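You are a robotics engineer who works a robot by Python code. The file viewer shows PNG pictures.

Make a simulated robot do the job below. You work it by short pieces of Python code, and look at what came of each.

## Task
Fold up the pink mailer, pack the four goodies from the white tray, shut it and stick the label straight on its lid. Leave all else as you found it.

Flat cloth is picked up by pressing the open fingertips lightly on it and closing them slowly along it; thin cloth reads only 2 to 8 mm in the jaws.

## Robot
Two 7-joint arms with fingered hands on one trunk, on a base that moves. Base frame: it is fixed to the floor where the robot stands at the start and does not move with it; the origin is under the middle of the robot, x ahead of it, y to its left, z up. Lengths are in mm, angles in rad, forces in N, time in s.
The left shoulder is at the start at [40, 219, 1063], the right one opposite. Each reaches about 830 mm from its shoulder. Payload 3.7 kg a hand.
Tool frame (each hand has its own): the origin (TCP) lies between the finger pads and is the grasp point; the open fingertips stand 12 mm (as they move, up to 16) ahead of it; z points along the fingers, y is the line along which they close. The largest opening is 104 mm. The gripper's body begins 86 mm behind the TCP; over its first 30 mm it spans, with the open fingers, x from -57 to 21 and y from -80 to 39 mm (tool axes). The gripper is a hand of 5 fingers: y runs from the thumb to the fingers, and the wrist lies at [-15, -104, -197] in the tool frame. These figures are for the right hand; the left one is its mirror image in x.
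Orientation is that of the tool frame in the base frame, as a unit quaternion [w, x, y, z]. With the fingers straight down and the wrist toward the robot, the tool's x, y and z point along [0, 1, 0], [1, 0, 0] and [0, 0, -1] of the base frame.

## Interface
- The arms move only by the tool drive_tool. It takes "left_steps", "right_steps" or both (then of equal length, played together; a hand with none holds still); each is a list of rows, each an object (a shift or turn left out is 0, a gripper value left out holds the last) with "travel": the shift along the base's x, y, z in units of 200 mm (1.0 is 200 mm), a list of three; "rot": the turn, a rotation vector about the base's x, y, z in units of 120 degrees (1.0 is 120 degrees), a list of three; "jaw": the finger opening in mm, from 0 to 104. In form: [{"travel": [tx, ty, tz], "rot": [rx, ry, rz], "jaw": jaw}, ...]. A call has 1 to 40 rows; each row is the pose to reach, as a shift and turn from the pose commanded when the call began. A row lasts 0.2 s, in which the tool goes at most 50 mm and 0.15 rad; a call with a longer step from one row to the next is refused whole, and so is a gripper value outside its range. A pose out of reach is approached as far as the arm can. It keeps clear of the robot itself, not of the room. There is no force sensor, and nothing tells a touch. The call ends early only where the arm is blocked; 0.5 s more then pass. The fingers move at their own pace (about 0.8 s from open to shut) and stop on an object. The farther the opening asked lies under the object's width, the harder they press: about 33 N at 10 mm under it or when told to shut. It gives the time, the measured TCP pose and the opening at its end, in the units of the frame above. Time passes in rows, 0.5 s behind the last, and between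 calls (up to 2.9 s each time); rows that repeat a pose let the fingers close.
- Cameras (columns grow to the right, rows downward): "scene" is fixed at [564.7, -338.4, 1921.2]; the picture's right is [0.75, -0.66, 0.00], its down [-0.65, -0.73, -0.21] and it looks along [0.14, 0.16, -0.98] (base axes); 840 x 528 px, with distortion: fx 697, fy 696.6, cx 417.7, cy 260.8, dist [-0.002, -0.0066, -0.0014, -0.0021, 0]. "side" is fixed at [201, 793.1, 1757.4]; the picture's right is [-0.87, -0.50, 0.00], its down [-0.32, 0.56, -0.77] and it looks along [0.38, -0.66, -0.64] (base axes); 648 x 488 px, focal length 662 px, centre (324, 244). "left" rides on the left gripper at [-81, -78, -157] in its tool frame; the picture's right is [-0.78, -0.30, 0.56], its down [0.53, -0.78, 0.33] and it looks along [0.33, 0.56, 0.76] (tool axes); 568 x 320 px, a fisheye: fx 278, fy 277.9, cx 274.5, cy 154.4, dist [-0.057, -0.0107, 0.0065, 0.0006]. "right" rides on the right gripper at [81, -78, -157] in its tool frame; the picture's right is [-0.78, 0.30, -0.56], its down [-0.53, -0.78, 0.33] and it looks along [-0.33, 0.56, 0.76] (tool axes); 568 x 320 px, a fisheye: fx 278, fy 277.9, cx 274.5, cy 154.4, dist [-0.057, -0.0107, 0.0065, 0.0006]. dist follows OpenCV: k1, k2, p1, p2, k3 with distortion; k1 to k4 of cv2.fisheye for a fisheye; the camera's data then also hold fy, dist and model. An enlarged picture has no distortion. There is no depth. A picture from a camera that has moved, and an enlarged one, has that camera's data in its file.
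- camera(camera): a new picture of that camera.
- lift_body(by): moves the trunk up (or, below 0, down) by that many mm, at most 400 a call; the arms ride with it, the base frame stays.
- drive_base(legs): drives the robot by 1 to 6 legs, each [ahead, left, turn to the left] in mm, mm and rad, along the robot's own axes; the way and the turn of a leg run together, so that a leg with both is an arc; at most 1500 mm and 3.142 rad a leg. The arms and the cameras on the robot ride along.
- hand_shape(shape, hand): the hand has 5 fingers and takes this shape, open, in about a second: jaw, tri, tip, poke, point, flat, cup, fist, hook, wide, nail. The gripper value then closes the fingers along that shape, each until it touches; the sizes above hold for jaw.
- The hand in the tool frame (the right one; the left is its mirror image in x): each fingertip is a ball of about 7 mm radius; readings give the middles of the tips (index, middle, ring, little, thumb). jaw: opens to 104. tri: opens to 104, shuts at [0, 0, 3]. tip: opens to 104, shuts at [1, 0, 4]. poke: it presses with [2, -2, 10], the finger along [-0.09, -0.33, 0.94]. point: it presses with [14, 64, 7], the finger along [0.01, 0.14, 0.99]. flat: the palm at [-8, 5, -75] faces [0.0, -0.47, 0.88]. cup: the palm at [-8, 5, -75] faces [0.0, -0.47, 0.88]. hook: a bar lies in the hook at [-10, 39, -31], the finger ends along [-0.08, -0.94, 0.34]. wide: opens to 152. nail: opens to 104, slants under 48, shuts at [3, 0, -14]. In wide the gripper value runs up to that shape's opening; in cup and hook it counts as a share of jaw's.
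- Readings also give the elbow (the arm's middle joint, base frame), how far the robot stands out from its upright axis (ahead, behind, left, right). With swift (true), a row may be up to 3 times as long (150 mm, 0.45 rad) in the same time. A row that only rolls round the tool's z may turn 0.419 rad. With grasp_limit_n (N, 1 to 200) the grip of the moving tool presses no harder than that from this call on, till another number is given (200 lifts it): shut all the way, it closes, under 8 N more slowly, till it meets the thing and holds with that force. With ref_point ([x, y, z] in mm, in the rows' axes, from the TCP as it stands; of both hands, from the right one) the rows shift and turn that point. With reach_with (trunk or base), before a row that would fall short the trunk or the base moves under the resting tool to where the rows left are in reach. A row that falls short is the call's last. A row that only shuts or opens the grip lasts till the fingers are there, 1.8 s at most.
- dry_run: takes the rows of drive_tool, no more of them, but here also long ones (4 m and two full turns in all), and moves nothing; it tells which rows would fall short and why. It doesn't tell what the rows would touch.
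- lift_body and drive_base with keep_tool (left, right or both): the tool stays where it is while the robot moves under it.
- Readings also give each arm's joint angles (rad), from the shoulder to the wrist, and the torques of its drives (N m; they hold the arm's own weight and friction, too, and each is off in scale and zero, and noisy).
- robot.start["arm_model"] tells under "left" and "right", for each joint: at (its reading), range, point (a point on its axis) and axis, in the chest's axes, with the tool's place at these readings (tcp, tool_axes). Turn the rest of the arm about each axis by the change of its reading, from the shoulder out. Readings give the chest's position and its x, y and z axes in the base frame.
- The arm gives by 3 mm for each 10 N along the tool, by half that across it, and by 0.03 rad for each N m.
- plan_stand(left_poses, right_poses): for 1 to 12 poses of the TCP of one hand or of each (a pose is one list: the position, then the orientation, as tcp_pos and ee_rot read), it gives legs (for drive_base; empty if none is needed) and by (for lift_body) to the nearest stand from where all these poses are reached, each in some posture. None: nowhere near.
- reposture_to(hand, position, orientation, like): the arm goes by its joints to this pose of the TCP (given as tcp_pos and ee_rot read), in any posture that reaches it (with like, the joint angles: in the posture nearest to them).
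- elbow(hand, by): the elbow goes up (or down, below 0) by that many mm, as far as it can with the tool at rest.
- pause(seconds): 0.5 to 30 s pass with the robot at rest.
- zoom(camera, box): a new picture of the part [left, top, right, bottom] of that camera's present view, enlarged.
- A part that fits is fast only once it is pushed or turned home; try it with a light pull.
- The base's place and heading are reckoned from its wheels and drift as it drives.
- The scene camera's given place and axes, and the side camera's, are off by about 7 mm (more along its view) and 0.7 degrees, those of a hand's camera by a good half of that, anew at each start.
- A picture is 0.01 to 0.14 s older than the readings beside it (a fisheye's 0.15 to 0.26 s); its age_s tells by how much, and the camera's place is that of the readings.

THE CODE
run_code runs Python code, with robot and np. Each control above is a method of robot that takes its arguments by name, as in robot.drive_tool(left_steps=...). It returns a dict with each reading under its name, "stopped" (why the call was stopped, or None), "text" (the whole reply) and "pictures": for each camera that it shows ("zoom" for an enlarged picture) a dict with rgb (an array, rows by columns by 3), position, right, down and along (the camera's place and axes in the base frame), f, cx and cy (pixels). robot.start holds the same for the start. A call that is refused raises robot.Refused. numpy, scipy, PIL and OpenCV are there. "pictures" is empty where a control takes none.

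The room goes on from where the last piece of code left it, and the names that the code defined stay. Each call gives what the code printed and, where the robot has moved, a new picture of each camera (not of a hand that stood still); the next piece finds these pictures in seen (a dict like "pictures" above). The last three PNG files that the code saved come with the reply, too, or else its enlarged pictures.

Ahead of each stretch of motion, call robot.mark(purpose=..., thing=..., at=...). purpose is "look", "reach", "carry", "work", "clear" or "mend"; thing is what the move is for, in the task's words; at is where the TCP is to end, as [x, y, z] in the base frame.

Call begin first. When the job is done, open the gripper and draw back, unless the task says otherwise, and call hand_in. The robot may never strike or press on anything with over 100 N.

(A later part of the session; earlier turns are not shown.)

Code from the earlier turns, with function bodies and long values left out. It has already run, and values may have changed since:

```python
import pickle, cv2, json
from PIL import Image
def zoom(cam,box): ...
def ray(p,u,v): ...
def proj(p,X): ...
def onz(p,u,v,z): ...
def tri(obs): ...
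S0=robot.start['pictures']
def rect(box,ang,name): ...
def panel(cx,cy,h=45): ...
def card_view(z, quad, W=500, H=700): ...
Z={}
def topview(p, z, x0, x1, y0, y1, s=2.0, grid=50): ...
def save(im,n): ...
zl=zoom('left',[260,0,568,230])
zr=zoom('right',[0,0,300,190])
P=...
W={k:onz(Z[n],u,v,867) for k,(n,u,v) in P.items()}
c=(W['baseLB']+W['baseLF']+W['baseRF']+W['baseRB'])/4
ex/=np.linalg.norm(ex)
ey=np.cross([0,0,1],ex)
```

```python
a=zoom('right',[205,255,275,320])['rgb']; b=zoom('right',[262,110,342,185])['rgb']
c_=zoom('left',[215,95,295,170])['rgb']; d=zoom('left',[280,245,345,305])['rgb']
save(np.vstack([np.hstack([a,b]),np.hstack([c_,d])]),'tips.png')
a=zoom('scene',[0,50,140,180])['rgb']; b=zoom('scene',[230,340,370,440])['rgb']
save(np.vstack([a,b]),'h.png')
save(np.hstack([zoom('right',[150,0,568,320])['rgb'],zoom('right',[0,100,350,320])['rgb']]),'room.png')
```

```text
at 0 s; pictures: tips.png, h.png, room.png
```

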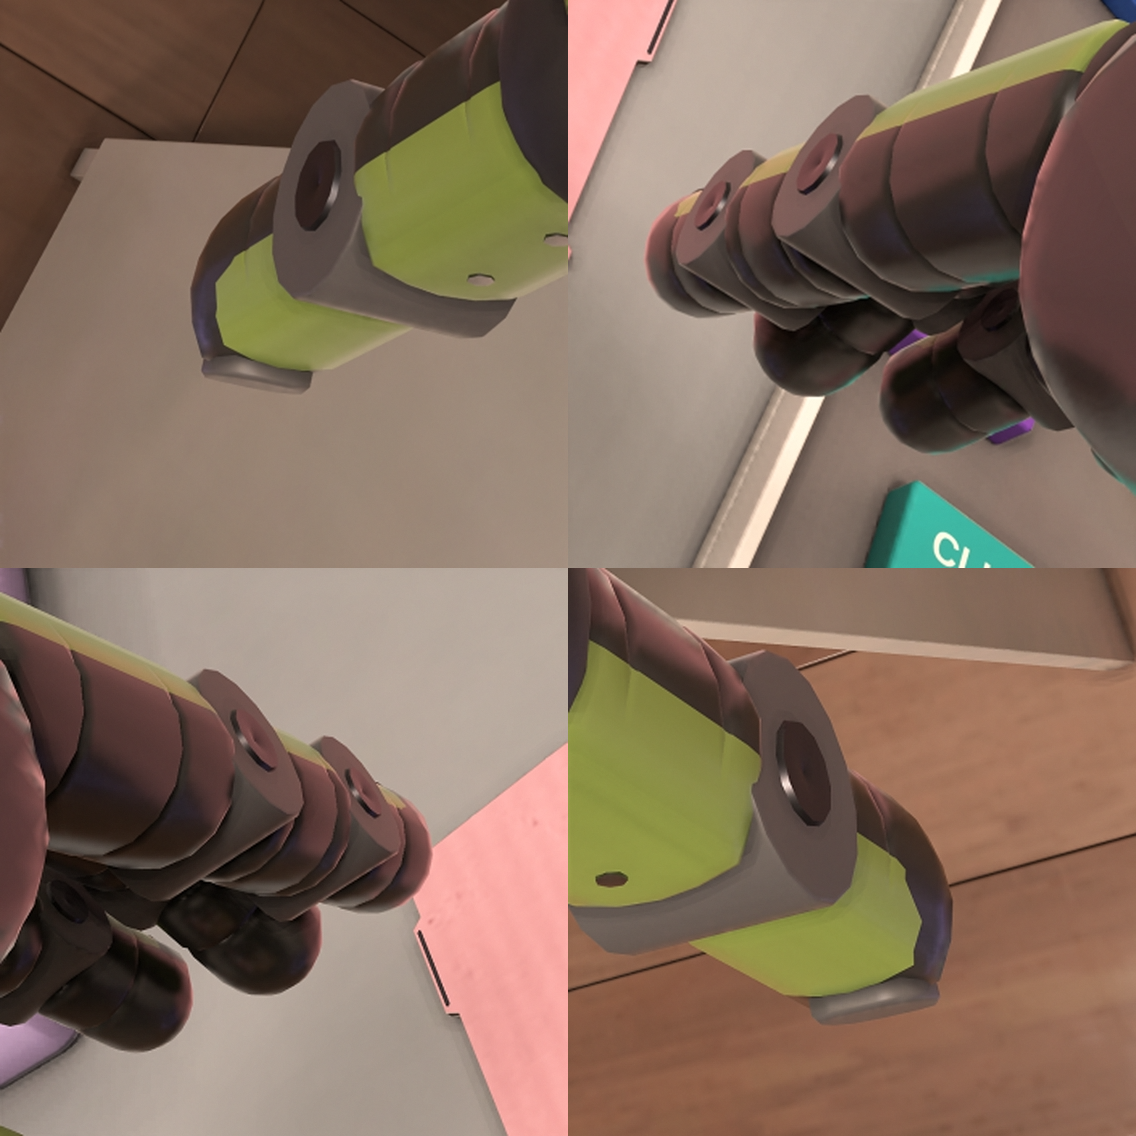

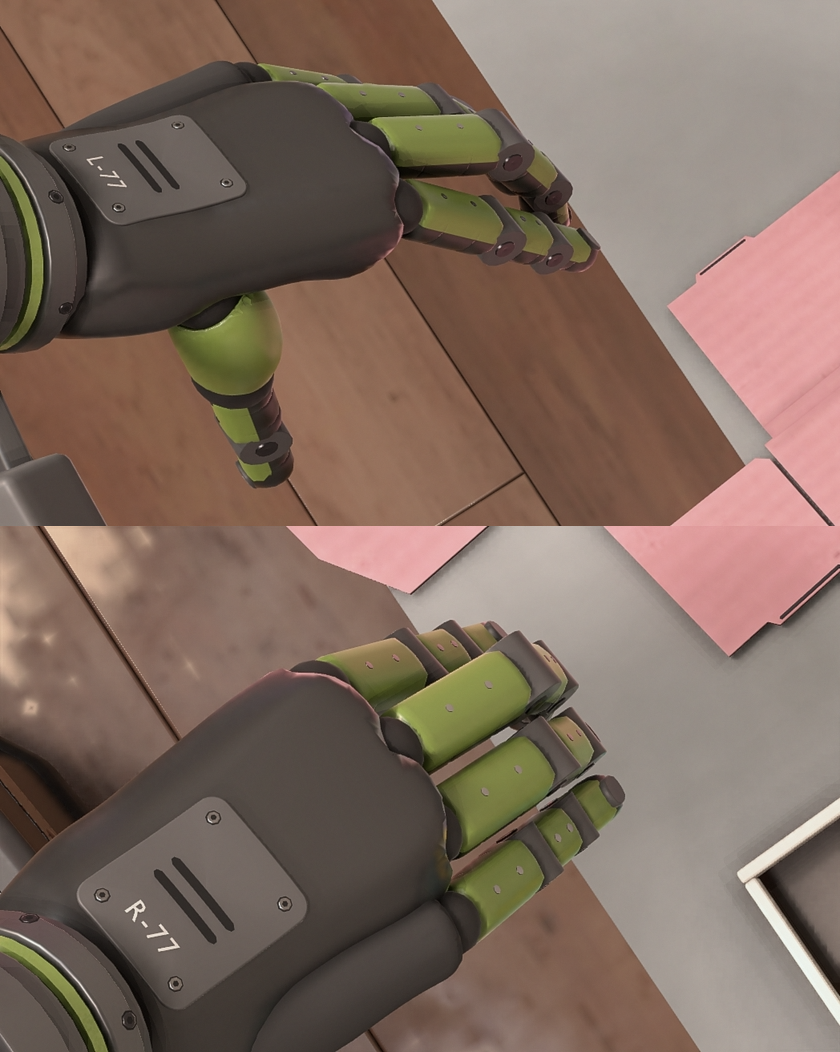

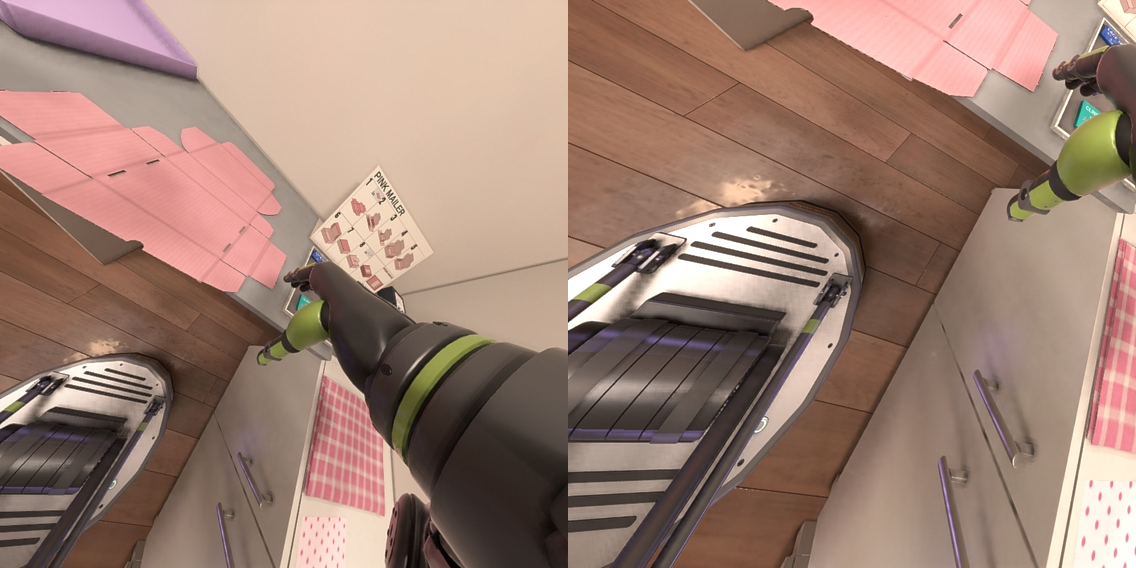

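```python
zr1=zoom('right',[0,100,350,320]); zr2=zoom('right',[150,0,568,320])
print('leg corner',onz(zr1,745-568,50,0), onz(zr1,810-568,15,0))
print('base rim',[onz(zr1,u-568,v,150) for u,v in [(780,202),(860,250),(840,380),(650,228)]])
print('cab bottom',onz(zr1,995-568,188,0),onz(zr1,815-568,510,0))
ze=zoom('left',[230,170,380,300])
print('leg', onz(ze,430,321,0),onz(ze,380,172,0))
print('edge',[onz(S0['scene'],u,v,864) for u,v in [(76,26),(160,150),(328,380),(410,520)]])
print('wall',[onz(S0['scene'],u,v,864) for u,v in [(478,0),(620,178)]])
print('cab top',[onz(S0['side'],u,v,840) for u,v in [(487,215),(648,265)]])
ZL=zoom('side',[370,35,470,110])
print('disp bottom',onz(ZL,275,415,864),onz(ZL,405,318,864))
for z in (940,950,960,970):
    print(z,[onz(ZL,u,v,z) for u,v in [(151,196),(240,135),(466,200),(381,264)]], onz(ZL,290,262,z),onz(ZL,415,168,z))
zz=zoom('right',[420,140,490,215]); save(zz['rgb'],'a.png')
zc=zoom('scene',[670,400,800,500]); save(zc['rgb'],'b.png')
```

```text
leg corner [575.3 504.4   0. ] [797.1 481.    0. ]
base rim [array([237.2,  78.9, 150. ]), array([ 185.3, -166. ,  150. ]), array([ -63.9, -298.4,  150. ]), array([129.2, 238.3, 150. ])]
cab bottom [ 496.6 -537.8    0. ] [-345.1 -428.3    0. ]
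leg [590.  490.9   0. ] [789.7 464.6   0. ]
edge [array([556.4, 511.7, 864. ]), array([528.3, 243.3, 864. ]), array([ 495.2, -214.6,  864. ]), array([ 455.3, -445.4,  864. ])]
wall [array([1092.3,  102.4,  864. ]), array([1048. , -280.2,  864. ])]
cab top [array([ 474.5, -429. ,  840. ]), array([ 127.5, -431.4,  840. ])]
disp bottom [ 831.8 -812.   864. ] [ 818.5 -926.8  864. ]
940 [array([ 907.6, -833.6,  940. ]), array([ 899.8, -910.4,  940. ]), array([ 786.6, -898.4,  940. ]), array([ 794.3, -822.1,  940. ])] [ 828.7 -804.6  940. ] [ 818.5 -917.5  940. ]
950 [array([ 898.9, -813.7,  950. ]), array([ 891.3, -889.6,  950. ]), array([ 779.5, -877.7,  950. ]), array([ 787.1, -802.3,  950. ])] [ 821. -785.  950.] [ 810.9 -896.5  950. ]
960 [array([ 890.3, -793.8,  960. ]), array([ 882.7, -868.7,  960. ]), array([ 772.3, -857. ,  960. ]), array([ 779.8, -782.6,  960. ])] [ 813.3 -765.5  960. ] [ 803.4 -875.6  960. ]
970 [array([ 881.6, -773.9,  970. ]), array([ 874.2, -847.9,  970. ]), array([ 765.1, -836.3,  970. ]), array([ 772.6, -762.8,  970. ])] [ 805.6 -745.9  970. ] [ 795.8 -854.7  970. ]
at 0 s; pictures: a.png, b.png
```

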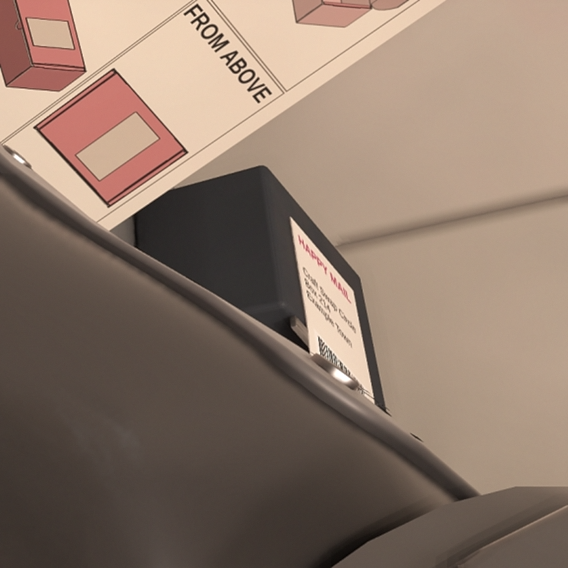

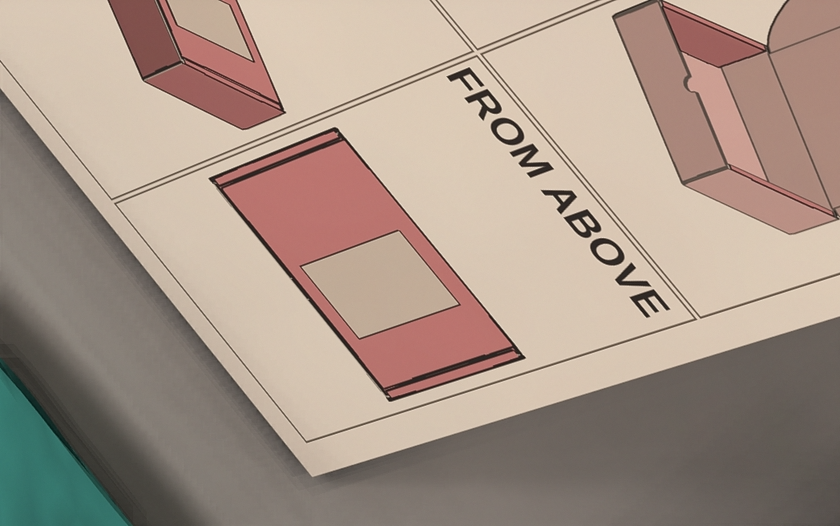

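```python
W['slotLB']=onz(Z['a'],494,350,867); W['slotLF']=onz(Z['a'],341,474,867); W['slotRB']=onz(Z['e'],236,464,867); W['slotRF']=onz(Z['c'],280.5,159,867)
names=['slotLB','slotLF','slotRB','slotRF','Linner_back','Linner_front','Rinner_back','Rinner_front','LBear_tip','RBear_tip','LFear_tip','RFear_tip','Ldust1','Rdust1']
def zoom_at(cam,p,X,h):
    u,v=proj(p,X)[0]; Hh,Ww=p['rgb'].shape[:2]
    hw=h*(Ww/Hh if cam in('scene','side') else 1)
    if not(0<u<Ww and 0<v<Hh): return None
    l=int(np.clip(u-hw,0,Ww-2*hw-1)); t=int(np.clip(v-h,0,Hh-2*h-1))
    return zoom(cam,[l,t,int(l+2*hw),int(t+2*h)])
ZZ={}
tiles=[];meta=[]
for cam in ['scene','side','left','right']:
    for n in names:
        z=zoom_at(cam,S0[cam],W[n],44 if cam in('scene','side') else 35)
        if z is None: continue
        u,v=proj(z,W[n])[0]
        ZZ[cam,n]=(z,u,v)
print(len(ZZ))
def crop(im,u,v,h):
    M=np.float32([[1,0,h-round(u)],[0,1,h-round(v)]]); return cv2.warpAffine(np.ascontiguousarray(im),M,(2*h,2*h))
def sheet(keys,h=100,cols=7):
    T=[]
    for k in keys:
        z,u,v=ZZ[k]; t=crop(z['rgb'],u,v,h).copy()
        cv2.drawMarker(t,(h,h),(0,0,255),0,10,1); cv2.putText(t,k[0][:2]+' '+k[1],(2,12),0,0.4,(0,0,0),1); T.append(t)
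    while len(T)%cols: T.append(np.zeros_like(T[0]))
    return np.vstack([np.hstack(T[i:i+cols]) for i in range(0,len(T),cols)])
save(sheet(list(ZZ.keys())),'sheet.png')
```

```text
Traceback (most recent call last):
  File "code12", line 14, in <module>
    z=zoom_at(cam,S0[cam],W[n],44 if cam in('scene','side') else 35)
                          ~^^^
KeyError: 'RBear_tip'
at 0 s; pictures: 048_zoom.png, 049_zoom.png, 050_zoom.png
```

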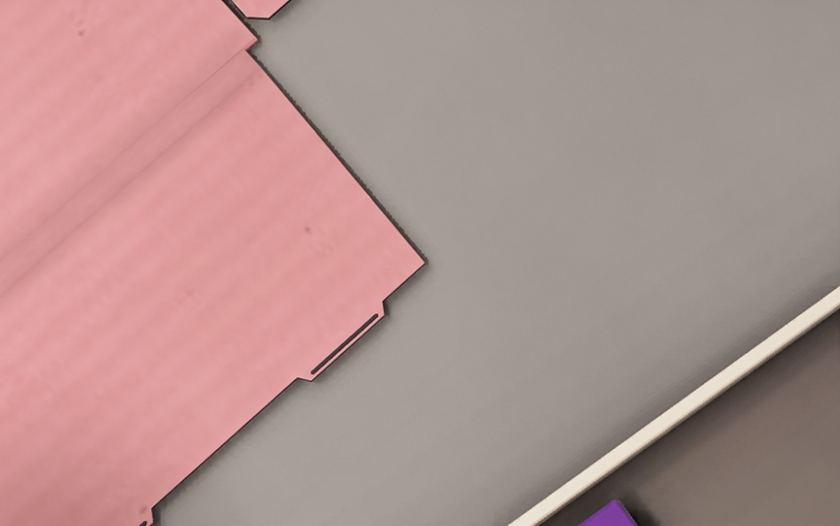

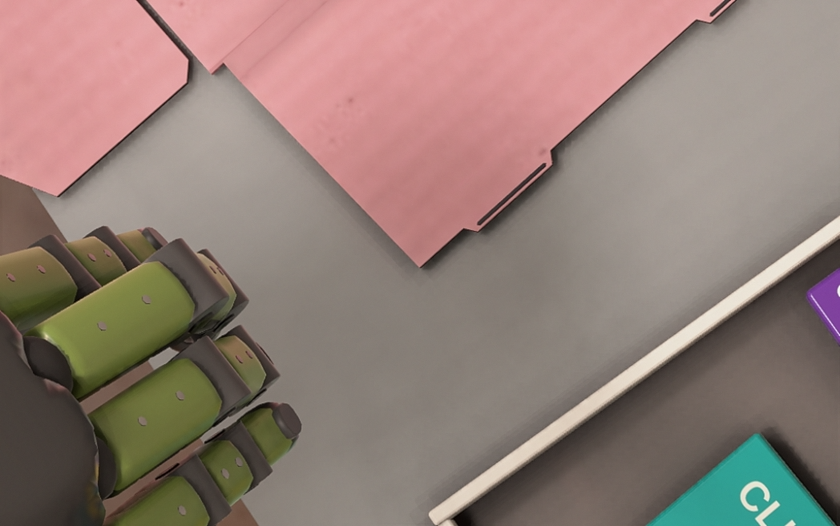

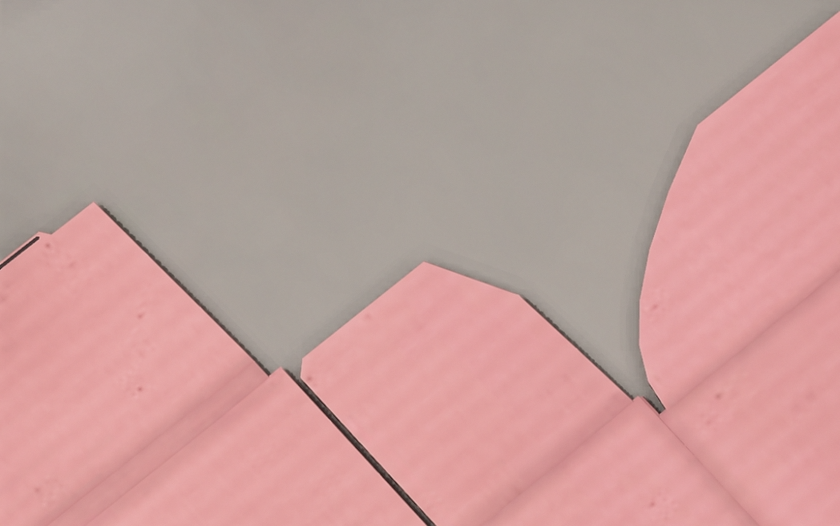

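```python
W['RBear_tip']=onz(Z['e'],524,457,867)
ZZ={}
for cam in ['scene','side','left','right']:
    for n in names:
        z=zoom_at(cam,S0[cam],W[n],44 if cam in('scene','side') else 35)
        if z is None: continue
        u,v=proj(z,W[n])[0]
        ZZ[cam,n]=(z,u,v)
print(len(ZZ))
def crop(im,u,v,h):
    M=np.float32([[1,0,h-round(u)],[0,1,h-round(v)]]); return cv2.warpAffine(np.ascontiguousarray(im),M,(2*h,2*h))
def sheet(keys,h=100,cols=7):
    T=[]
    for k in keys:
        z,u,v=ZZ[k]; t=crop(z['rgb'],u,v,h).copy()
        cv2.drawMarker(t,(h,h),(0,0,255),0,10,1); cv2.putText(t,k[0][:2]+' '+k[1],(2,12),0,0.4,(0,0,0),1); T.append(t)
    while len(T)%cols: T.append(np.zeros_like(T[0]))
    return np.vstack([np.hstack(T[i:i+cols]) for i in range(0,len(T),cols)])
save(sheet(list(ZZ.keys())),'sheet.png')
```

```text
47
at 0 s; pictures: sheet.png
```

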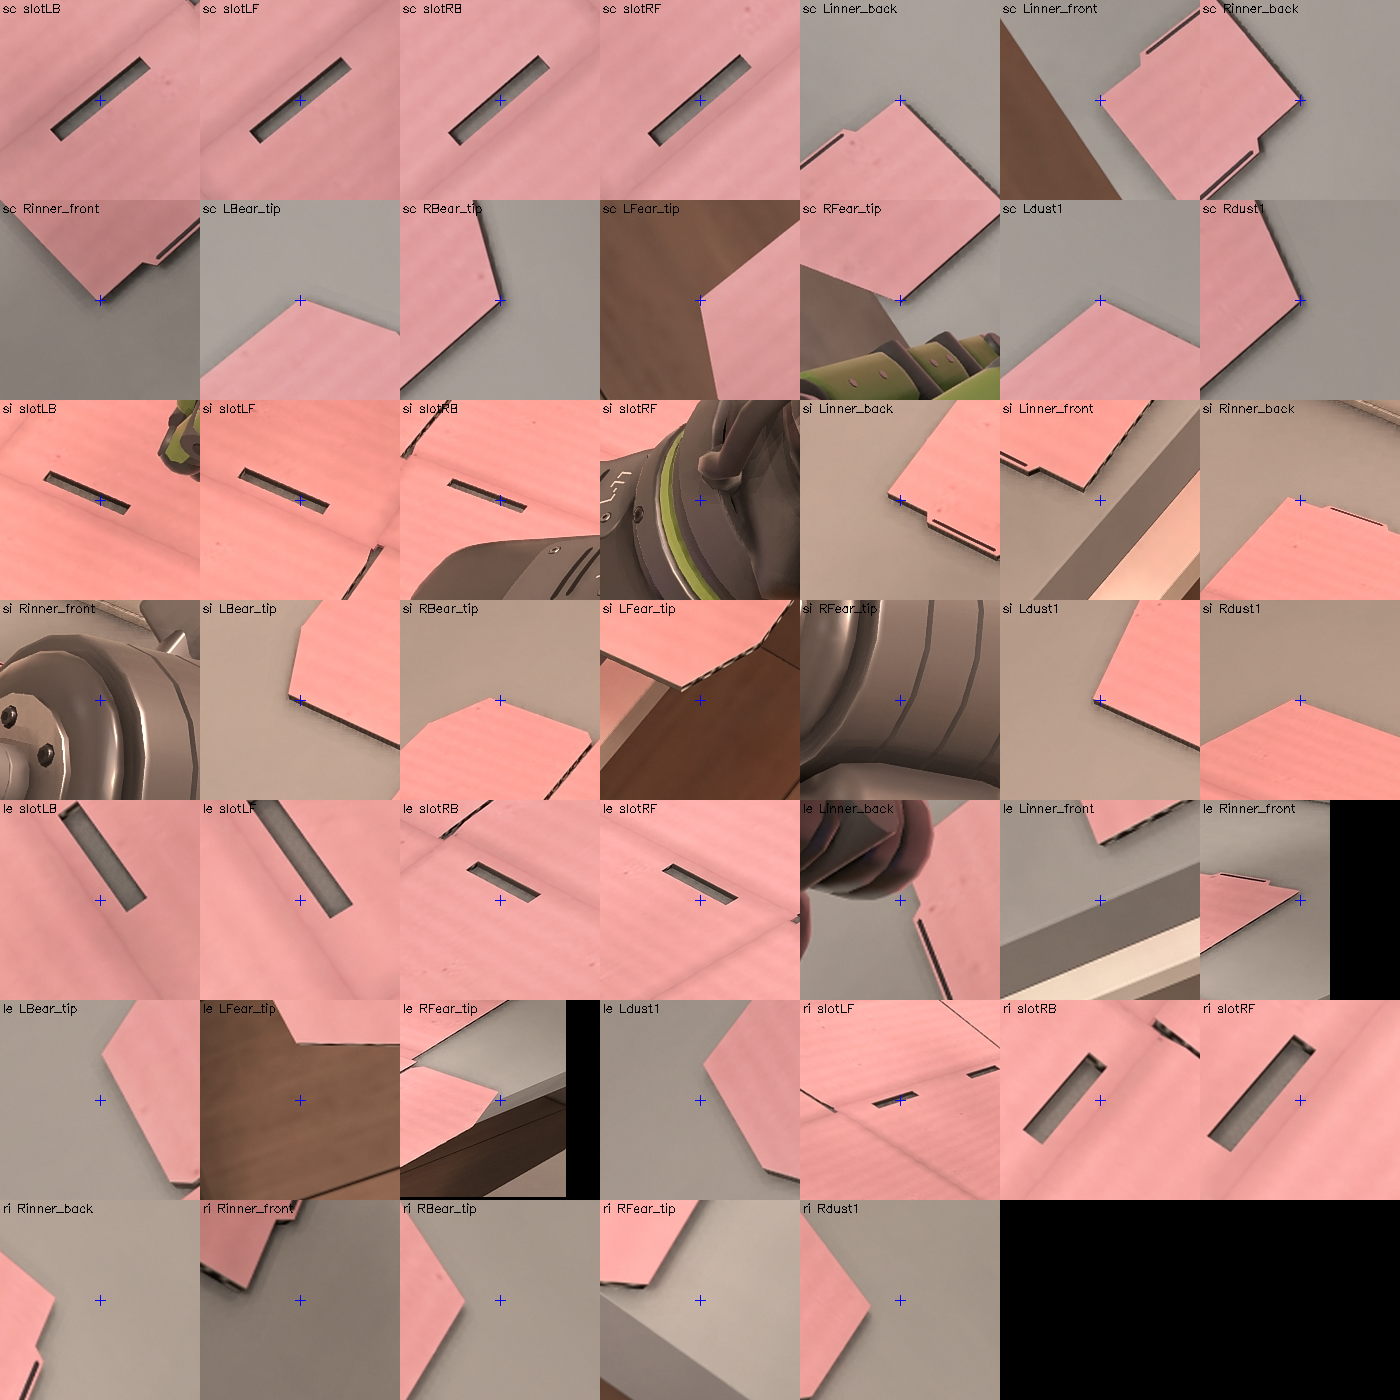

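```python
from scipy.spatial.transform import Rotation as Rot
def q2R(q): return Rot.from_quat([q[1],q[2],q[3],q[0]]).as_matrix()
def R2q(R):
    x,y,z,w=Rot.from_matrix(R).as_quat(); return [w,x,y,z]
def tips_w(st,h):
    R=q2R(st[h+'_ee_rot']); return np.array(st[h+'_tcp_pos'])+np.array(st[h+'_fingertips'])@R.T
keys=list(ZZ.keys())
sh={('scene','slotLB'):(100,99),('scene','slotLF'):(300,100),('scene','slotRB'):(499,100),('scene','slotRF'):(700,100),('scene','Linner_back'):(900,99),('scene','Linner_front'):(1101,101),('scene','Rinner_back'):(1300,99),
('scene','Rinner_front'):(100,300),('scene','LBear_tip'):(300,299),('scene','RBear_tip'):(500,299),('scene','LFear_tip'):(700,300),('scene','RFear_tip'):(900,299),('scene','Ldust1'):(1100,299),('scene','Rdust1'):(1300,300),
('side','slotLB'):(87,493),('side','slotLF'):(284,491),('side','slotRB'):(487,496),('side','Linner_back'):(888,492),('side','Linner_front'):(1084,487),('side','Rinner_back'):(1288,497),
('side','LBear_tip'):(289,694),('side','RBear_tip'):(489,698),('side','LFear_tip'):(681,687),('side','Ldust1'):(1093,700),('side','Rdust1'):(1295,701),
('left','slotLB'):(101,856),('left','slotRB'):(504,882),('left','slotRF'):(700,884),('left','Linner_front'):(1100,844),('left','Rinner_front'):(1301,892),
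('left','LBear_tip'):(102,1054),('left','LFear_tip'):(297,1043),('left','RFear_tip'):(499,1090),('left','Ldust1'):(704,1064),
('right','slotLF'):(895,1100),('right','slotRB'):(1065,1098),('right','slotRF'):(1262,1093),('right','Rinner_back'):(54,1298),('right','Rinner_front'):(246,1286),('right','RBear_tip'):(464,1301),('right','RFear_tip'):(650,1283),('right','Rdust1'):(870,1306)}
OBS=[]
for k,(a,b) in sh.items():
    i=keys.index(k); z,u,v=ZZ[k]
    OBS.append((k[0],k[1],{x:y for x,y in z.items() if x!='rgb'},round(u)+a-(100+200*(i%7)),round(v)+b-(100+200*(i//7))))
def draw_ball(im,p,X,r=7,col=(0,255,255)):
    o=np.array(p['position']); d=X-o; d/=np.linalg.norm(d); a=np.cross(d,[0.3,0.5,0.8]); a/=np.linalg.norm(a); b=np.cross(d,a)
    t=np.linspace(0,2*np.pi,40); uv=proj(p,X+r*(np.outer(np.cos(t),a)+np.outer(np.sin(t),b)))
    cv2.polylines(im,[np.int32(uv*16)],True,col,1,cv2.LINE_AA,4)
T=[];TZ=[]
for cam,h,i in [('scene','left',0),('scene','left',4),('scene','right',3),('side','right',4),('side','left',1),('left','left',0),('left','left',4),('left','left',3),('right','right',0),('right','right',4),('right','right',3),('side','right',1)]:
    tw=tips_w(robot.start,h)
    z=zoom_at(cam,S0[cam],tw[i],44 if cam in('scene','side') else 45); im=z['rgb'].copy()
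    for X in tw: draw_ball(im,z,X)
    u,v=proj(z,tw[i])[0]; TZ.append((cam,h,i,z,u,v)); T.append(crop(im,u,v,150))
save(np.vstack([np.hstack(T[j:j+4]) for j in (0,4,8)]),'tips.png')
```

```text
at 0 s; pictures: tips.png
```

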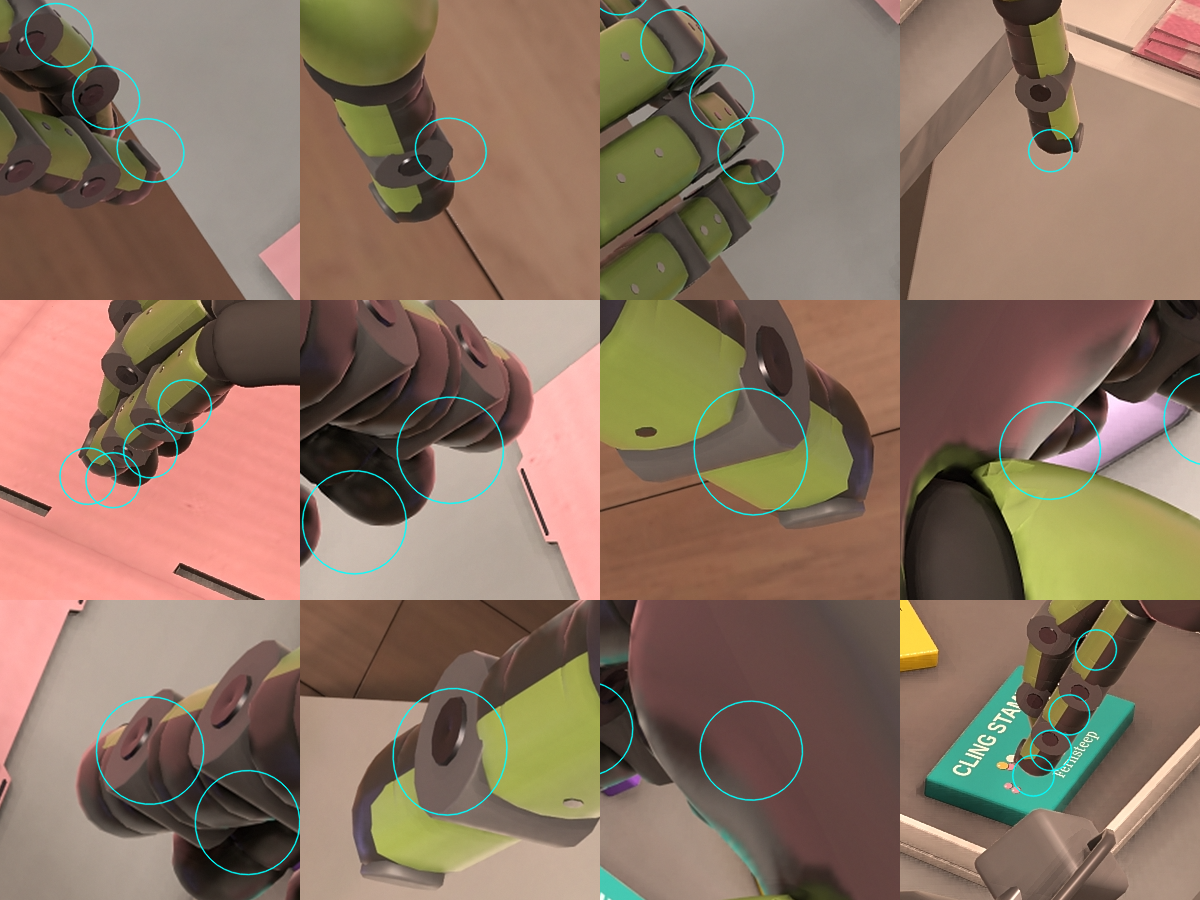

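```python
from scipy.optimize import least_squares
CAMS=['scene','side','left','right']
def strip(z): return {x:y for x,y in z.items() if x!='rgb'}
TOBS=[]
for j,(a,b) in {0:(125,175),1:(418,190),2:(749,188),3:(1056,131),5:(480,394),6:(812,462),8:(131,786),9:(413,818)}.items():
    cam,h,i,z,u,v=TZ[j]
    TOBS.append((cam,tips_w(robot.start,h)[i],strip(z),round(u)+a-(150+300*(j%4)),round(v)+b-(150+300*(j//4))))
CAL={c:np.zeros(6) for c in CAMS}
def camR(p): return np.stack([p['right'],p['down'],p['along']],1)
# correction is expressed in the base frame for fixed cams and in the tool frame for hand cams
def corr(p,cam,st=None,cal=None):
    x=(cal or CAL)[cam]; q=dict(p)
    dR=Rot.from_rotvec(x[3:]).as_matrix(); dt=x[:3]
    if cam in('left','right'):
        Rt=p['Rt'] if 'Rt' in p else q2R(st[cam+'_ee_rot']); dR=Rt@dR@Rt.T; dt=Rt@dt
    q['position']=np.array(p['position'])+dt
    for k in('right','down','along'): q[k]=dR@np.array(p[k])
    return q
for o in OBS+TOBS:
    if o[0] in('left','right'): o[2]['Rt']=q2R(robot.start[o[0]+'_ee_rot'])
def rayres(p,u,v,X):
    o,d=ray(p,u,v); w=X-o; return np.cross(d,w)
def BA(OBS,TOBS,P0,flat):
    pn=list(P0.keys())
    def f(x):
        cal={c:x[6*i:6*i+6] for i,c in enumerate(CAMS)}; Pp=dict(zip(pn,x[25:].reshape(-1,3))); r=[]
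        for c in CAMS:
            s=(5,0.008) if c in('scene','side') else (3,0.005)
            r+=list(cal[c][:3]/s[0])+list(cal[c][3:]/s[1])
        for c,n,p,u,v in OBS: r+=list(rayres(corr(p,c,cal=cal),u,v,Pp[n])/0.5)
        for c,X,p,u,v in TOBS: r+=list(rayres(corr(p,c,cal=cal),u,v,X)/1.2)
        for n,s in flat.items(): r.append((Pp[n][2]-x[24])/s)
        return np.array(r)
    x0=np.concatenate([np.concatenate([CAL[c] for c in CAMS]),[867],np.concatenate([P0[n] for n in pn])])
    s=least_squares(f,x0,x_scale='jac',loss='soft_l1')
    cov=np.linalg.inv(s.jac.T@s.jac)
    return {c:s.x[6*i:6*i+6] for i,c in enumerate(CAMS)},s.x[24],dict(zip(pn,s.x[25:].reshape(-1,3))),np.sqrt(cov[24,24]),s
cal,zt,PW,sz,s=BA(OBS,TOBS,{n:W[n] for n in names},{n:(0.1 if n.startswith('slot') else 2) for n in names})
print(zt,sz,s.cost)
for c in CAMS: print(c,cal[c][:3],np.degrees(cal[c][3:]))
for n in names: print(n,PW[n])
for c,X,p,u,v in TOBS: print(c,np.linalg.norm(rayres(corr(p,c,cal=cal),u,v,X)).round(1),end='; ')
```

```text
864.2147316477499 1.765656000052911 16.74243512359413
scene [  0.9   3.  -11.2] [ 0.3 -0.2 -0.4]
side [-1.3  3.9  1.9] [ 0.3 -0.4 -0.3]
left [9.6 2.6 5. ] [ 0.2 -0.1 -0.1]
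right [-0.4  6.3 -1.6] [-0.2 -0.   0.1]
slotLB [657.  144.2 864.2]
slotLF [578.8 144.  864.2]
slotRB [657.8 -74.2 864.2]
slotRF [579.6 -74.4 864.2]
Linner_back [686.  291.  864.2]
Linner_front [549.6 290.5 863.9]
Rinner_back [ 687.4 -221.2  864. ]
Rinner_front [ 551.2 -221.5  864. ]
LBear_tip [741.4 217.2 864.3]
RBear_tip [ 743.  -146.8  863.9]
LFear_tip [494.1 216.7 864.3]
RFear_tip [ 495.6 -147.5  865.3]
Ldust1 [877.  198.8 863.7]
Rdust1 [ 877.4 -127.7  863.9]
scene 0.9; scene 1.4; scene 0.7; side 0.3; left 1.4; left 2.5; right 1.3; right 1.6;
at 0 s; pictures: none, as the robot has not moved
```

```python
import time
CAL=cal
ST=dict(robot.start)
def czoom(cam,box):
    r=robot.zoom(camera=cam,box=[int(b) for b in box]); p=r['pictures']['zoom']
    if cam in('left','right'): p['Rt']=q2R(ST[cam+'_ee_rot'])
    p['raw']=strip(p); return corr(p,cam)
def cpic(cam):
    p=robot.camera(camera=cam)['pictures'][cam]
    if cam in('left','right'): p['Rt']=q2R(ST[cam+'_ee_rot'])
    p['raw']=strip(p); return corr(p,cam)
sc=cpic('scene')
print('edge',[onz(sc,u,v,861) for u,v in [(76,26),(160,150),(328,380),(410,520)]])
AM=robot.start['arm_model']
def fk(h,q):
    m=AM[h]; R=np.eye(3); t=np.zeros(3); pts=[]
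    for i in range(7):
        p=np.array(m['point'][i]); Ri=Rot.from_rotvec(np.array(m['axis'][i])*(q[i]-m['at'][i])).as_matrix()
        pts.append(R@p+t)
        t=R@(p-Ri@p)+t; R=R@Ri
    return R@np.array(m['tcp'])+t, R@np.array(m['tool_axes']).T, pts
def ik(h,p,R,chest,q0=None,w=0.02):
    m=AM[h]; lo,hi=np.array(m['range']).T; q0=np.array(m['at'] if q0 is None else q0)
    def f(q):
        a,B,_=fk(h,q); return np.concatenate([(a+chest-p)/10,Rot.from_matrix(B@R.T).as_rotvec()*20,w*(q-q0)])
    s=least_squares(f,np.clip(q0,lo+.06,hi-.06),bounds=(lo+.05,hi-.05)); return s.x,np.linalg.norm(s.fun[:6])
R0=np.array([[0,1,0],[1,0,0],[0,0,-1.]])
def ori(yaw=0,pitch=0,roll=0):
    # yaw about base z (0: wrist toward the robot), pitch: fingers lifted forward, roll: about the hand's forward line
    return Rot.from_euler('z',yaw,degrees=True).as_matrix()@Rot.from_euler('x',roll,degrees=True).as_matrix()@Rot.from_euler('y',-pitch,degrees=True).as_matrix()@R0
poses=[('right',[450,-30,890],ori(20,45)),('right',[545,0,915],ori(0,0)),('right',[545,0,990],ori(0,0)),('left',[610,110,872],ori(-70,0)),('left',[720,220,900],ori(-90,15)),
('right',[565,-80,930],ori(90,0)),('left',[565,150,930],ori(-90,0)),('right',[565,-150,980],ori(90,30)),('right',[770,-350,880],ori(0,0)),('right',[620,0,1100],ori(0,30))]
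np.set_printoptions(precision=2,suppress=True)
for dx,dz in [(0,0),(100,0),(100,120),(150,120)]:
    print(dx,dz)
    for h,p,R in poses:
        q,e=ik(h,np.array(p,float),R,np.array([2+dx,0,1062+dz])); print('  ',h,p,q,round(e,2),(fk(h,q)[2][3]+[2+dx,0,1062+dz]).round())
np.set_printoptions(precision=1,suppress=True)
```

```text
edge [array([567.8, 515.7, 861. ]), array([537.9, 247.9, 861. ]), array([ 501.8, -207.5,  861. ]), array([ 460.7, -436.2,  861. ])]
0 0
   right [450, -30, 890] [ 0.18  0.29 -0.36  2.37 -2.81  0.99 -2.95] 4.58 [ 115. -302.  765.]
   right [545, 0, 915] [ 1.41  0.25 -1.21  1.61 -2.34  1.68 -1.97] 0.0 [ 350. -279. 1021.]
   right [545, 0, 990] [ 1.56  0.21 -1.15  1.54 -2.23  1.76 -2.02] 0.0 [ 354. -269. 1068.]
   left [610, 110, 872] [ 1.24  0.37 -0.81  1.05  1.39 -1.44 -0.72] 0.0 [330. 320. 979.]
   left [720, 220, 900] [ 1.56  0.28 -1.24  0.13  2.13 -1.47 -1.69] 6.69 [ 350.  289. 1065.]
   right [565, -80, 930] [ 2.29  0.44 -2.52  1.86 -1.69  0.08 -2.95] 11.7 [ 271. -343. 1242.]
   left [565, 150, 930] [ 1.3   0.42 -0.71  1.07  1.54 -1.75 -0.99] 0.0 [ 329.  337. 1000.]
   right [565, -150, 980] [ 2.01  0.55 -2.45  1.   -2.81 -1.3  -1.76] 0.0 [ 297. -375. 1167.]
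   right [770, -350, 880] [ 1.62  0.45 -1.75  0.51 -1.57  0.8  -2.95] 3.25 [ 335. -339. 1074.]
   right [620, 0, 1100] [ 1.67  0.23 -1.19  1.53 -2.59  1.53 -2.03] 0.0 [ 351. -272. 1102.]
100 0
   right [450, -30, 890] [ 2.07 -0.35 -2.52  2.46 -2.73  1.96 -0.24] 5.01 [ 406.  -99. 1189.]
   right [545, 0, 915] [ 1.38  0.28 -1.2   1.99 -2.31  1.91 -1.72] 0.0 [ 446. -290. 1011.]
   right [545, 0, 990] [ 1.56  0.26 -1.14  1.92 -2.12  1.96 -1.74] 0.0 [ 451. -284. 1069.]
   left [610, 110, 872] [ 1.09  0.61 -0.82  1.63  1.43 -1.42 -0.4 ] 0.0 [385. 388. 950.]
   left [720, 220, 900] [ 1.52  0.29 -0.55  0.13  1.47 -1.77 -1.66] 0.18 [ 448.  298. 1063.]
   right [565, -80, 930] [ 2.42  0.51 -2.52  2.13 -1.63  0.15 -2.95] 9.16 [ 339. -365. 1263.]
   left [565, 150, 930] [ 1.11  0.63 -0.63  1.64  1.65 -1.73 -0.67] 0.0 [384. 395. 960.]
   right [565, -150, 980] [ 2.2   0.8  -2.52  1.54 -2.81 -1.08 -1.85] 2.11 [ 334. -439. 1186.]
   right [770, -350, 880] [ 1.32  0.72 -1.    1.07 -2.1   1.2  -2.89] 0.0 [ 384. -416. 1011.]
   right [620, 0, 1100] [ 1.69  0.27 -1.17  1.9  -2.54  1.83 -1.87] 0.0 [ 448. -286. 1108.]
100 120
   right [450, -30, 890] [-0.31  0.49 -0.39  2.35 -2.81  0.46 -2.95] 7.14 [  71. -361.  907.]
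   right [545, 0, 915] [ 1.13  0.33 -1.35  1.97 -2.59  1.74 -1.71] 0.0 [ 420. -302. 1056.]
   right [545, 0, 990] [ 1.28  0.3  -1.26  2.   -2.41  1.85 -1.71] 0.0 [ 438. -295. 1101.]
   left [610, 110, 872] [ 0.9   0.62 -0.93  1.56  1.35 -1.19 -0.54] 0.0 [ 358.  390. 1027.]
   left [720, 220, 900] [ 1.33  0.29 -0.79  0.13  1.72 -1.6  -1.82] 0.95 [ 442.  297. 1122.]
   right [565, -80, 930] [ 2.09  0.49 -2.52  1.99 -1.84  0.11 -2.95] 6.56 [ 395. -359. 1311.]
   left [565, 150, 930] [ 0.9   0.69 -0.75  1.65  1.56 -1.5  -0.85] 0.0 [ 348.  410. 1036.]
   right [565, -150, 980] [ 1.95  0.8  -2.52  1.53 -2.81 -0.97 -2.09] 1.02 [ 359. -438. 1254.]
   right [770, -350, 880] [ 1.13  0.69 -1.04  1.   -2.13  0.95 -2.88] 0.0 [ 375. -408. 1083.]
   right [620, 0, 1100] [ 1.43  0.31 -1.31  2.03 -2.8   1.78 -1.76] 0.0 [ 446. -299. 1145.]
150 120
   right [450, -30, 890] [-0.48  0.54 -0.36  2.44 -2.81  0.4  -2.95] 8.12 [  79. -376.  930.]
   right [545, 0, 915] [ 1.1   0.32 -1.39  2.13 -2.61  1.86 -1.6 ] 0.0 [ 466. -300. 1046.]
   right [545, 0, 990] [ 1.29  0.29 -1.3   2.16 -2.38  1.96 -1.57] 0.0 [ 489. -292. 1102.]
   left [610, 110, 872] [ 0.86  0.74 -0.98  1.79  1.33 -1.13 -0.4 ] 0.0 [ 384.  420. 1031.]
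   left [720, 220, 900] [ 1.01  0.48 -0.53  0.79  1.61 -1.64 -1.49] 0.0 [ 442.  357. 1047.]
   right [565, -80, 930] [ 2.13  0.53 -2.52  2.12 -1.83  0.15 -2.95] 5.1 [ 436. -370. 1316.]
   left [565, 150, 930] [ 0.82  0.8  -0.75  1.87  1.59 -1.44 -0.74] 0.0 [ 369.  438. 1037.]
   right [565, -150, 980] [ 1.96  0.92 -2.52  1.73 -2.81 -0.87 -2.17] 2.65 [ 382. -465. 1245.]
   right [770, -350, 880] [ 1.04  0.87 -1.05  1.31 -2.17  0.98 -2.71] 0.0 [ 385. -449. 1081.]
   right [620, 0, 1100] [ 1.45  0.29 -1.33  2.18 -2.78  1.94 -1.68] 0.0 [ 498. -292. 1149.]
at 0 s; pictures: none, as the robot has not moved
```

```python
def onplane(p,u,v,X0,n):
    o,d=ray(p,u,v); return o+d*((X0-o)@n)/(d@n)
zh=czoom('scene',[0,50,140,180])
Rl=q2R(ST['left_ee_rot']); pl=np.array(ST['left_tcp_pos'])
def tl(u,v,x): return Rl.T@(onplane(zh,u,v,pl+Rl@[x,0,0],Rl[:,0])-pl)
print('idx DIP',tl(553,260,-15),'PIP',tl(506,249,-17),'MCP',tl(405,205,-12))
print('mid DIP',tl(553,199,2),'PIP',tl(512,162,1),'MCP',tl(370,135,10))
print('thumb IP',tl(266,449,-9),'MCP',tl(245,395,-3))
zs=czoom('side',[285,225,465,365]); save(zs['rgb'],'a.png')
zs2=czoom('side',[430,100,600,235]); save(zs2['rgb'],'b.png')
zs3=czoom('scene',[60,330,360,528]); save(zs3['rgb'],'c.png')
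```

```text
idx DIP [-15.   52.4 -14.7] PIP [-17.   44.4 -37.8] MCP [-12.   32.2 -78.3]
mid DIP [  2.   65.2 -14.9] PIP [  1.   63.7 -44.7] MCP [ 10.   38.1 -83.4]
thumb IP [ -9.  -53.7 -19.1] MCP [ -3.  -45.  -38.9]
at 0 s; pictures: a.png, b.png, c.png
```

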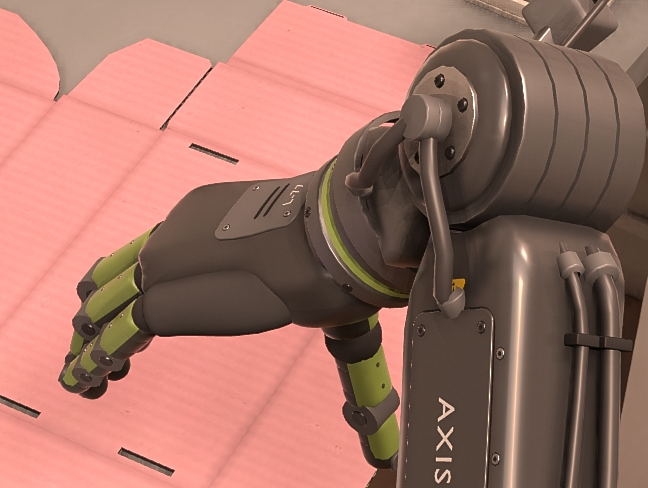

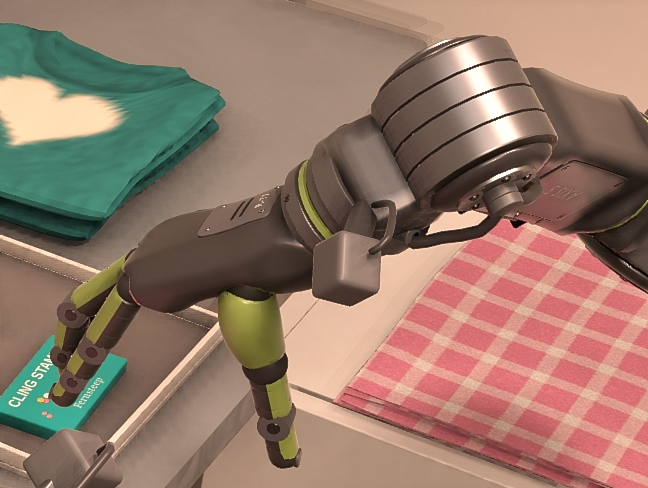

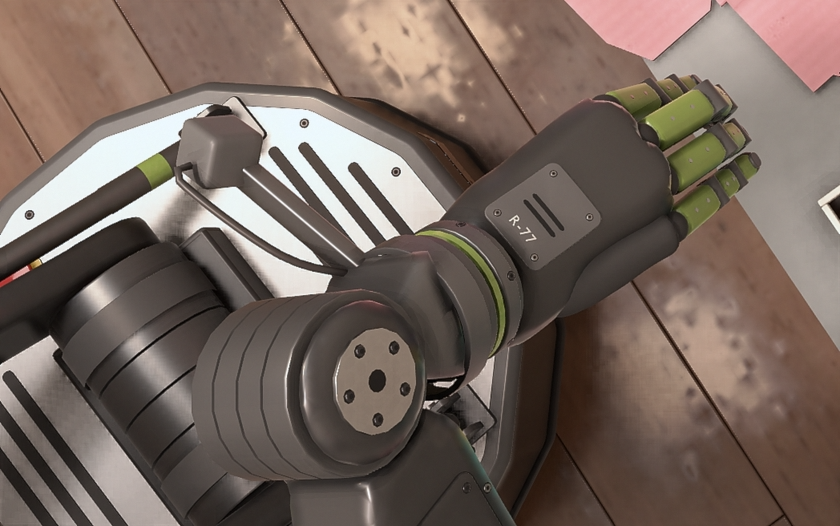

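```python
np.set_printoptions(precision=2,suppress=True)
QL=np.array(AM['left']['at']); QR=np.array([1.42,0.87,-0.9,2.14,1.16,-1.83,1.04])
poses=[('right',[510,-30,880],ori(25,55)),('right',[560,-30,915],ori(0,10)),('right',[500,-30,990],ori(0,10)),('left',[610,110,872],ori(-70,0)),('left',[700,260,900],ori(-85,15)),
('right',[565,-80,930],ori(90,0)),('left',[565,150,930],ori(-90,0)),('right',[565,-150,980],ori(90,30)),('right',[770,-350,880],ori(0,0)),('right',[620,0,1100],ori(0,30)),('right',[620,0,872],ori(30,0)),('right',[490,-200,870],ori(20,55))]
for dx,dz in [(120,60),(120,120)]:
    print(dx,dz)
    for h,p,R in poses:
        q,e=ik(h,np.array(p,float),R,np.array([2+dx,0,1062+dz]),QL if h=='left' else QR)
        pp=[list(np.array(p,float)-[dx,0,dz])+R2q(R)]
        r=robot.plan_stand(**{h+'_poses':pp})
        print('  ',h,p,q,round(e,2),(fk(h,q)[2][3]+[2+dx,0,1062+dz]).round(),r.get('legs'),r.get('by'))
print(r['text'])
np.set_printoptions(precision=1,suppress=True)
```

```text
120 60
   right [510, -30, 880] [ 0.8   0.77 -1.76  2.33 -0.98 -1.23  1.69] 0.0 [ 330. -427.  952.] [] 0.0
   right [560, -30, 915] [ 1.2   0.41 -1.32  2.19  0.48 -1.84  1.46] 0.0 [ 440. -329. 1019.] [] 0.0
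   right [500, -30, 990] [ 1.57  0.38 -1.39  2.36  0.89 -1.96  1.77] 0.0 [ 462. -318. 1128.] [] 0.0
   left [610, 110, 872] [ 0.97  0.67 -0.89  1.71  1.39 -1.29 -0.41] 0.0 [381. 404. 987.] [] 0.0
   left [700, 260, 900] [ 1.11  0.55 -0.49  0.79  1.62 -1.7  -1.39] 0.0 [ 414.  377. 1015.] [[75.0, 75.0, 0.0]] 0.0
   right [565, -80, 930] [ 1.05  0.58 -0.82  1.75  1.56 -1.52 -0.58] 0.0 [ 404. -381.  998.] [] 0.0
   left [565, 150, 930] [ 0.96  0.71 -0.68  1.75  1.62 -1.6  -0.71] 0.0 [374. 415. 993.] [] 0.0
   right [565, -150, 980] [ 0.68  0.55 -0.15  1.68  1.81 -1.65 -0.85] 0.0 [ 347. -383.  925.] [] 0.0
   right [770, -350, 880] [ 1.18  0.79 -1.02  1.19  1.02 -1.09  0.33] 0.0 [ 382. -433. 1043.] [[75.0, 0.0, 0.0]] 0.0
   right [620, 0, 1100] [ 1.57  0.29 -1.23  2.05  0.5  -1.87  1.37] 0.0 [ 470. -292. 1129.] [] 0.0
   right [620, 0, 872] [ 1.16  0.43 -1.24  1.8   0.8  -1.31  0.76] 0.0 [ 435. -334. 1011.] [] 0.0
   right [490, -200, 870] [ 0.7   1.36 -1.78  2.37 -1.35 -1.07  2.19] 0.0 [ 212. -525. 1055.] [] 0.0
120 120
   right [510, -30, 880] [ 0.85  0.7  -1.96  2.15 -1.1  -1.31  1.89] 0.0 [ 347. -410. 1010.] [] 0.0
   right [560, -30, 915] [ 1.07  0.43 -1.4   2.14  0.32 -1.74  1.47] 0.0 [ 422. -334. 1043.] [] 0.0
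   right [500, -30, 990] [ 1.37  0.39 -1.47  2.37  0.64 -1.96  1.74] 0.0 [ 456. -320. 1126.] [] 0.0
   left [610, 110, 872] [ 0.88  0.67 -0.95  1.65  1.35 -1.17 -0.49] 0.0 [ 368.  403. 1028.] [] 0.0
   left [700, 260, 900] [ 1.04  0.52 -0.5   0.7   1.6  -1.64 -1.53] 0.0 [ 412.  367. 1057.] [[150.0, 0.0, 0.0]] 0.0
   right [565, -80, 930] [ 0.95  0.61 -0.89  1.74  1.51 -1.4  -0.66] 0.0 [ 388. -387. 1037.] [] 0.0
   left [565, 150, 930] [ 0.87  0.73 -0.75  1.74  1.57 -1.48 -0.8 ] 0.0 [ 357.  421. 1036.] [] 0.0
   right [565, -150, 980] [ 0.57  0.56 -0.18  1.65  1.78 -1.59 -1.  ] 0.0 [ 323. -385.  965.] [] 0.0
   right [770, -350, 880] [ 1.09  0.77 -1.05  1.13  0.99 -0.96  0.34] 0.0 [ 379. -427. 1081.] [[75.0, 0.0, 0.0]] 0.0
   right [620, 0, 1100] [ 1.44  0.31 -1.32  2.09  0.35 -1.84  1.41] 0.0 [ 466. -297. 1147.] [] 0.0
   right [620, 0, 872] [ 1.06  0.43 -1.3   1.75  0.69 -1.2   0.76] 0.0 [ 422. -334. 1044.] [] 0.0
   right [490, -200, 870] [ 0.78  1.22 -1.99  2.17 -1.43 -1.2   2.28] 0.0 [ 245. -510. 1087.] [] 0.0
legs: []
by: 0.0
at 0 s; pictures: scene, side
```

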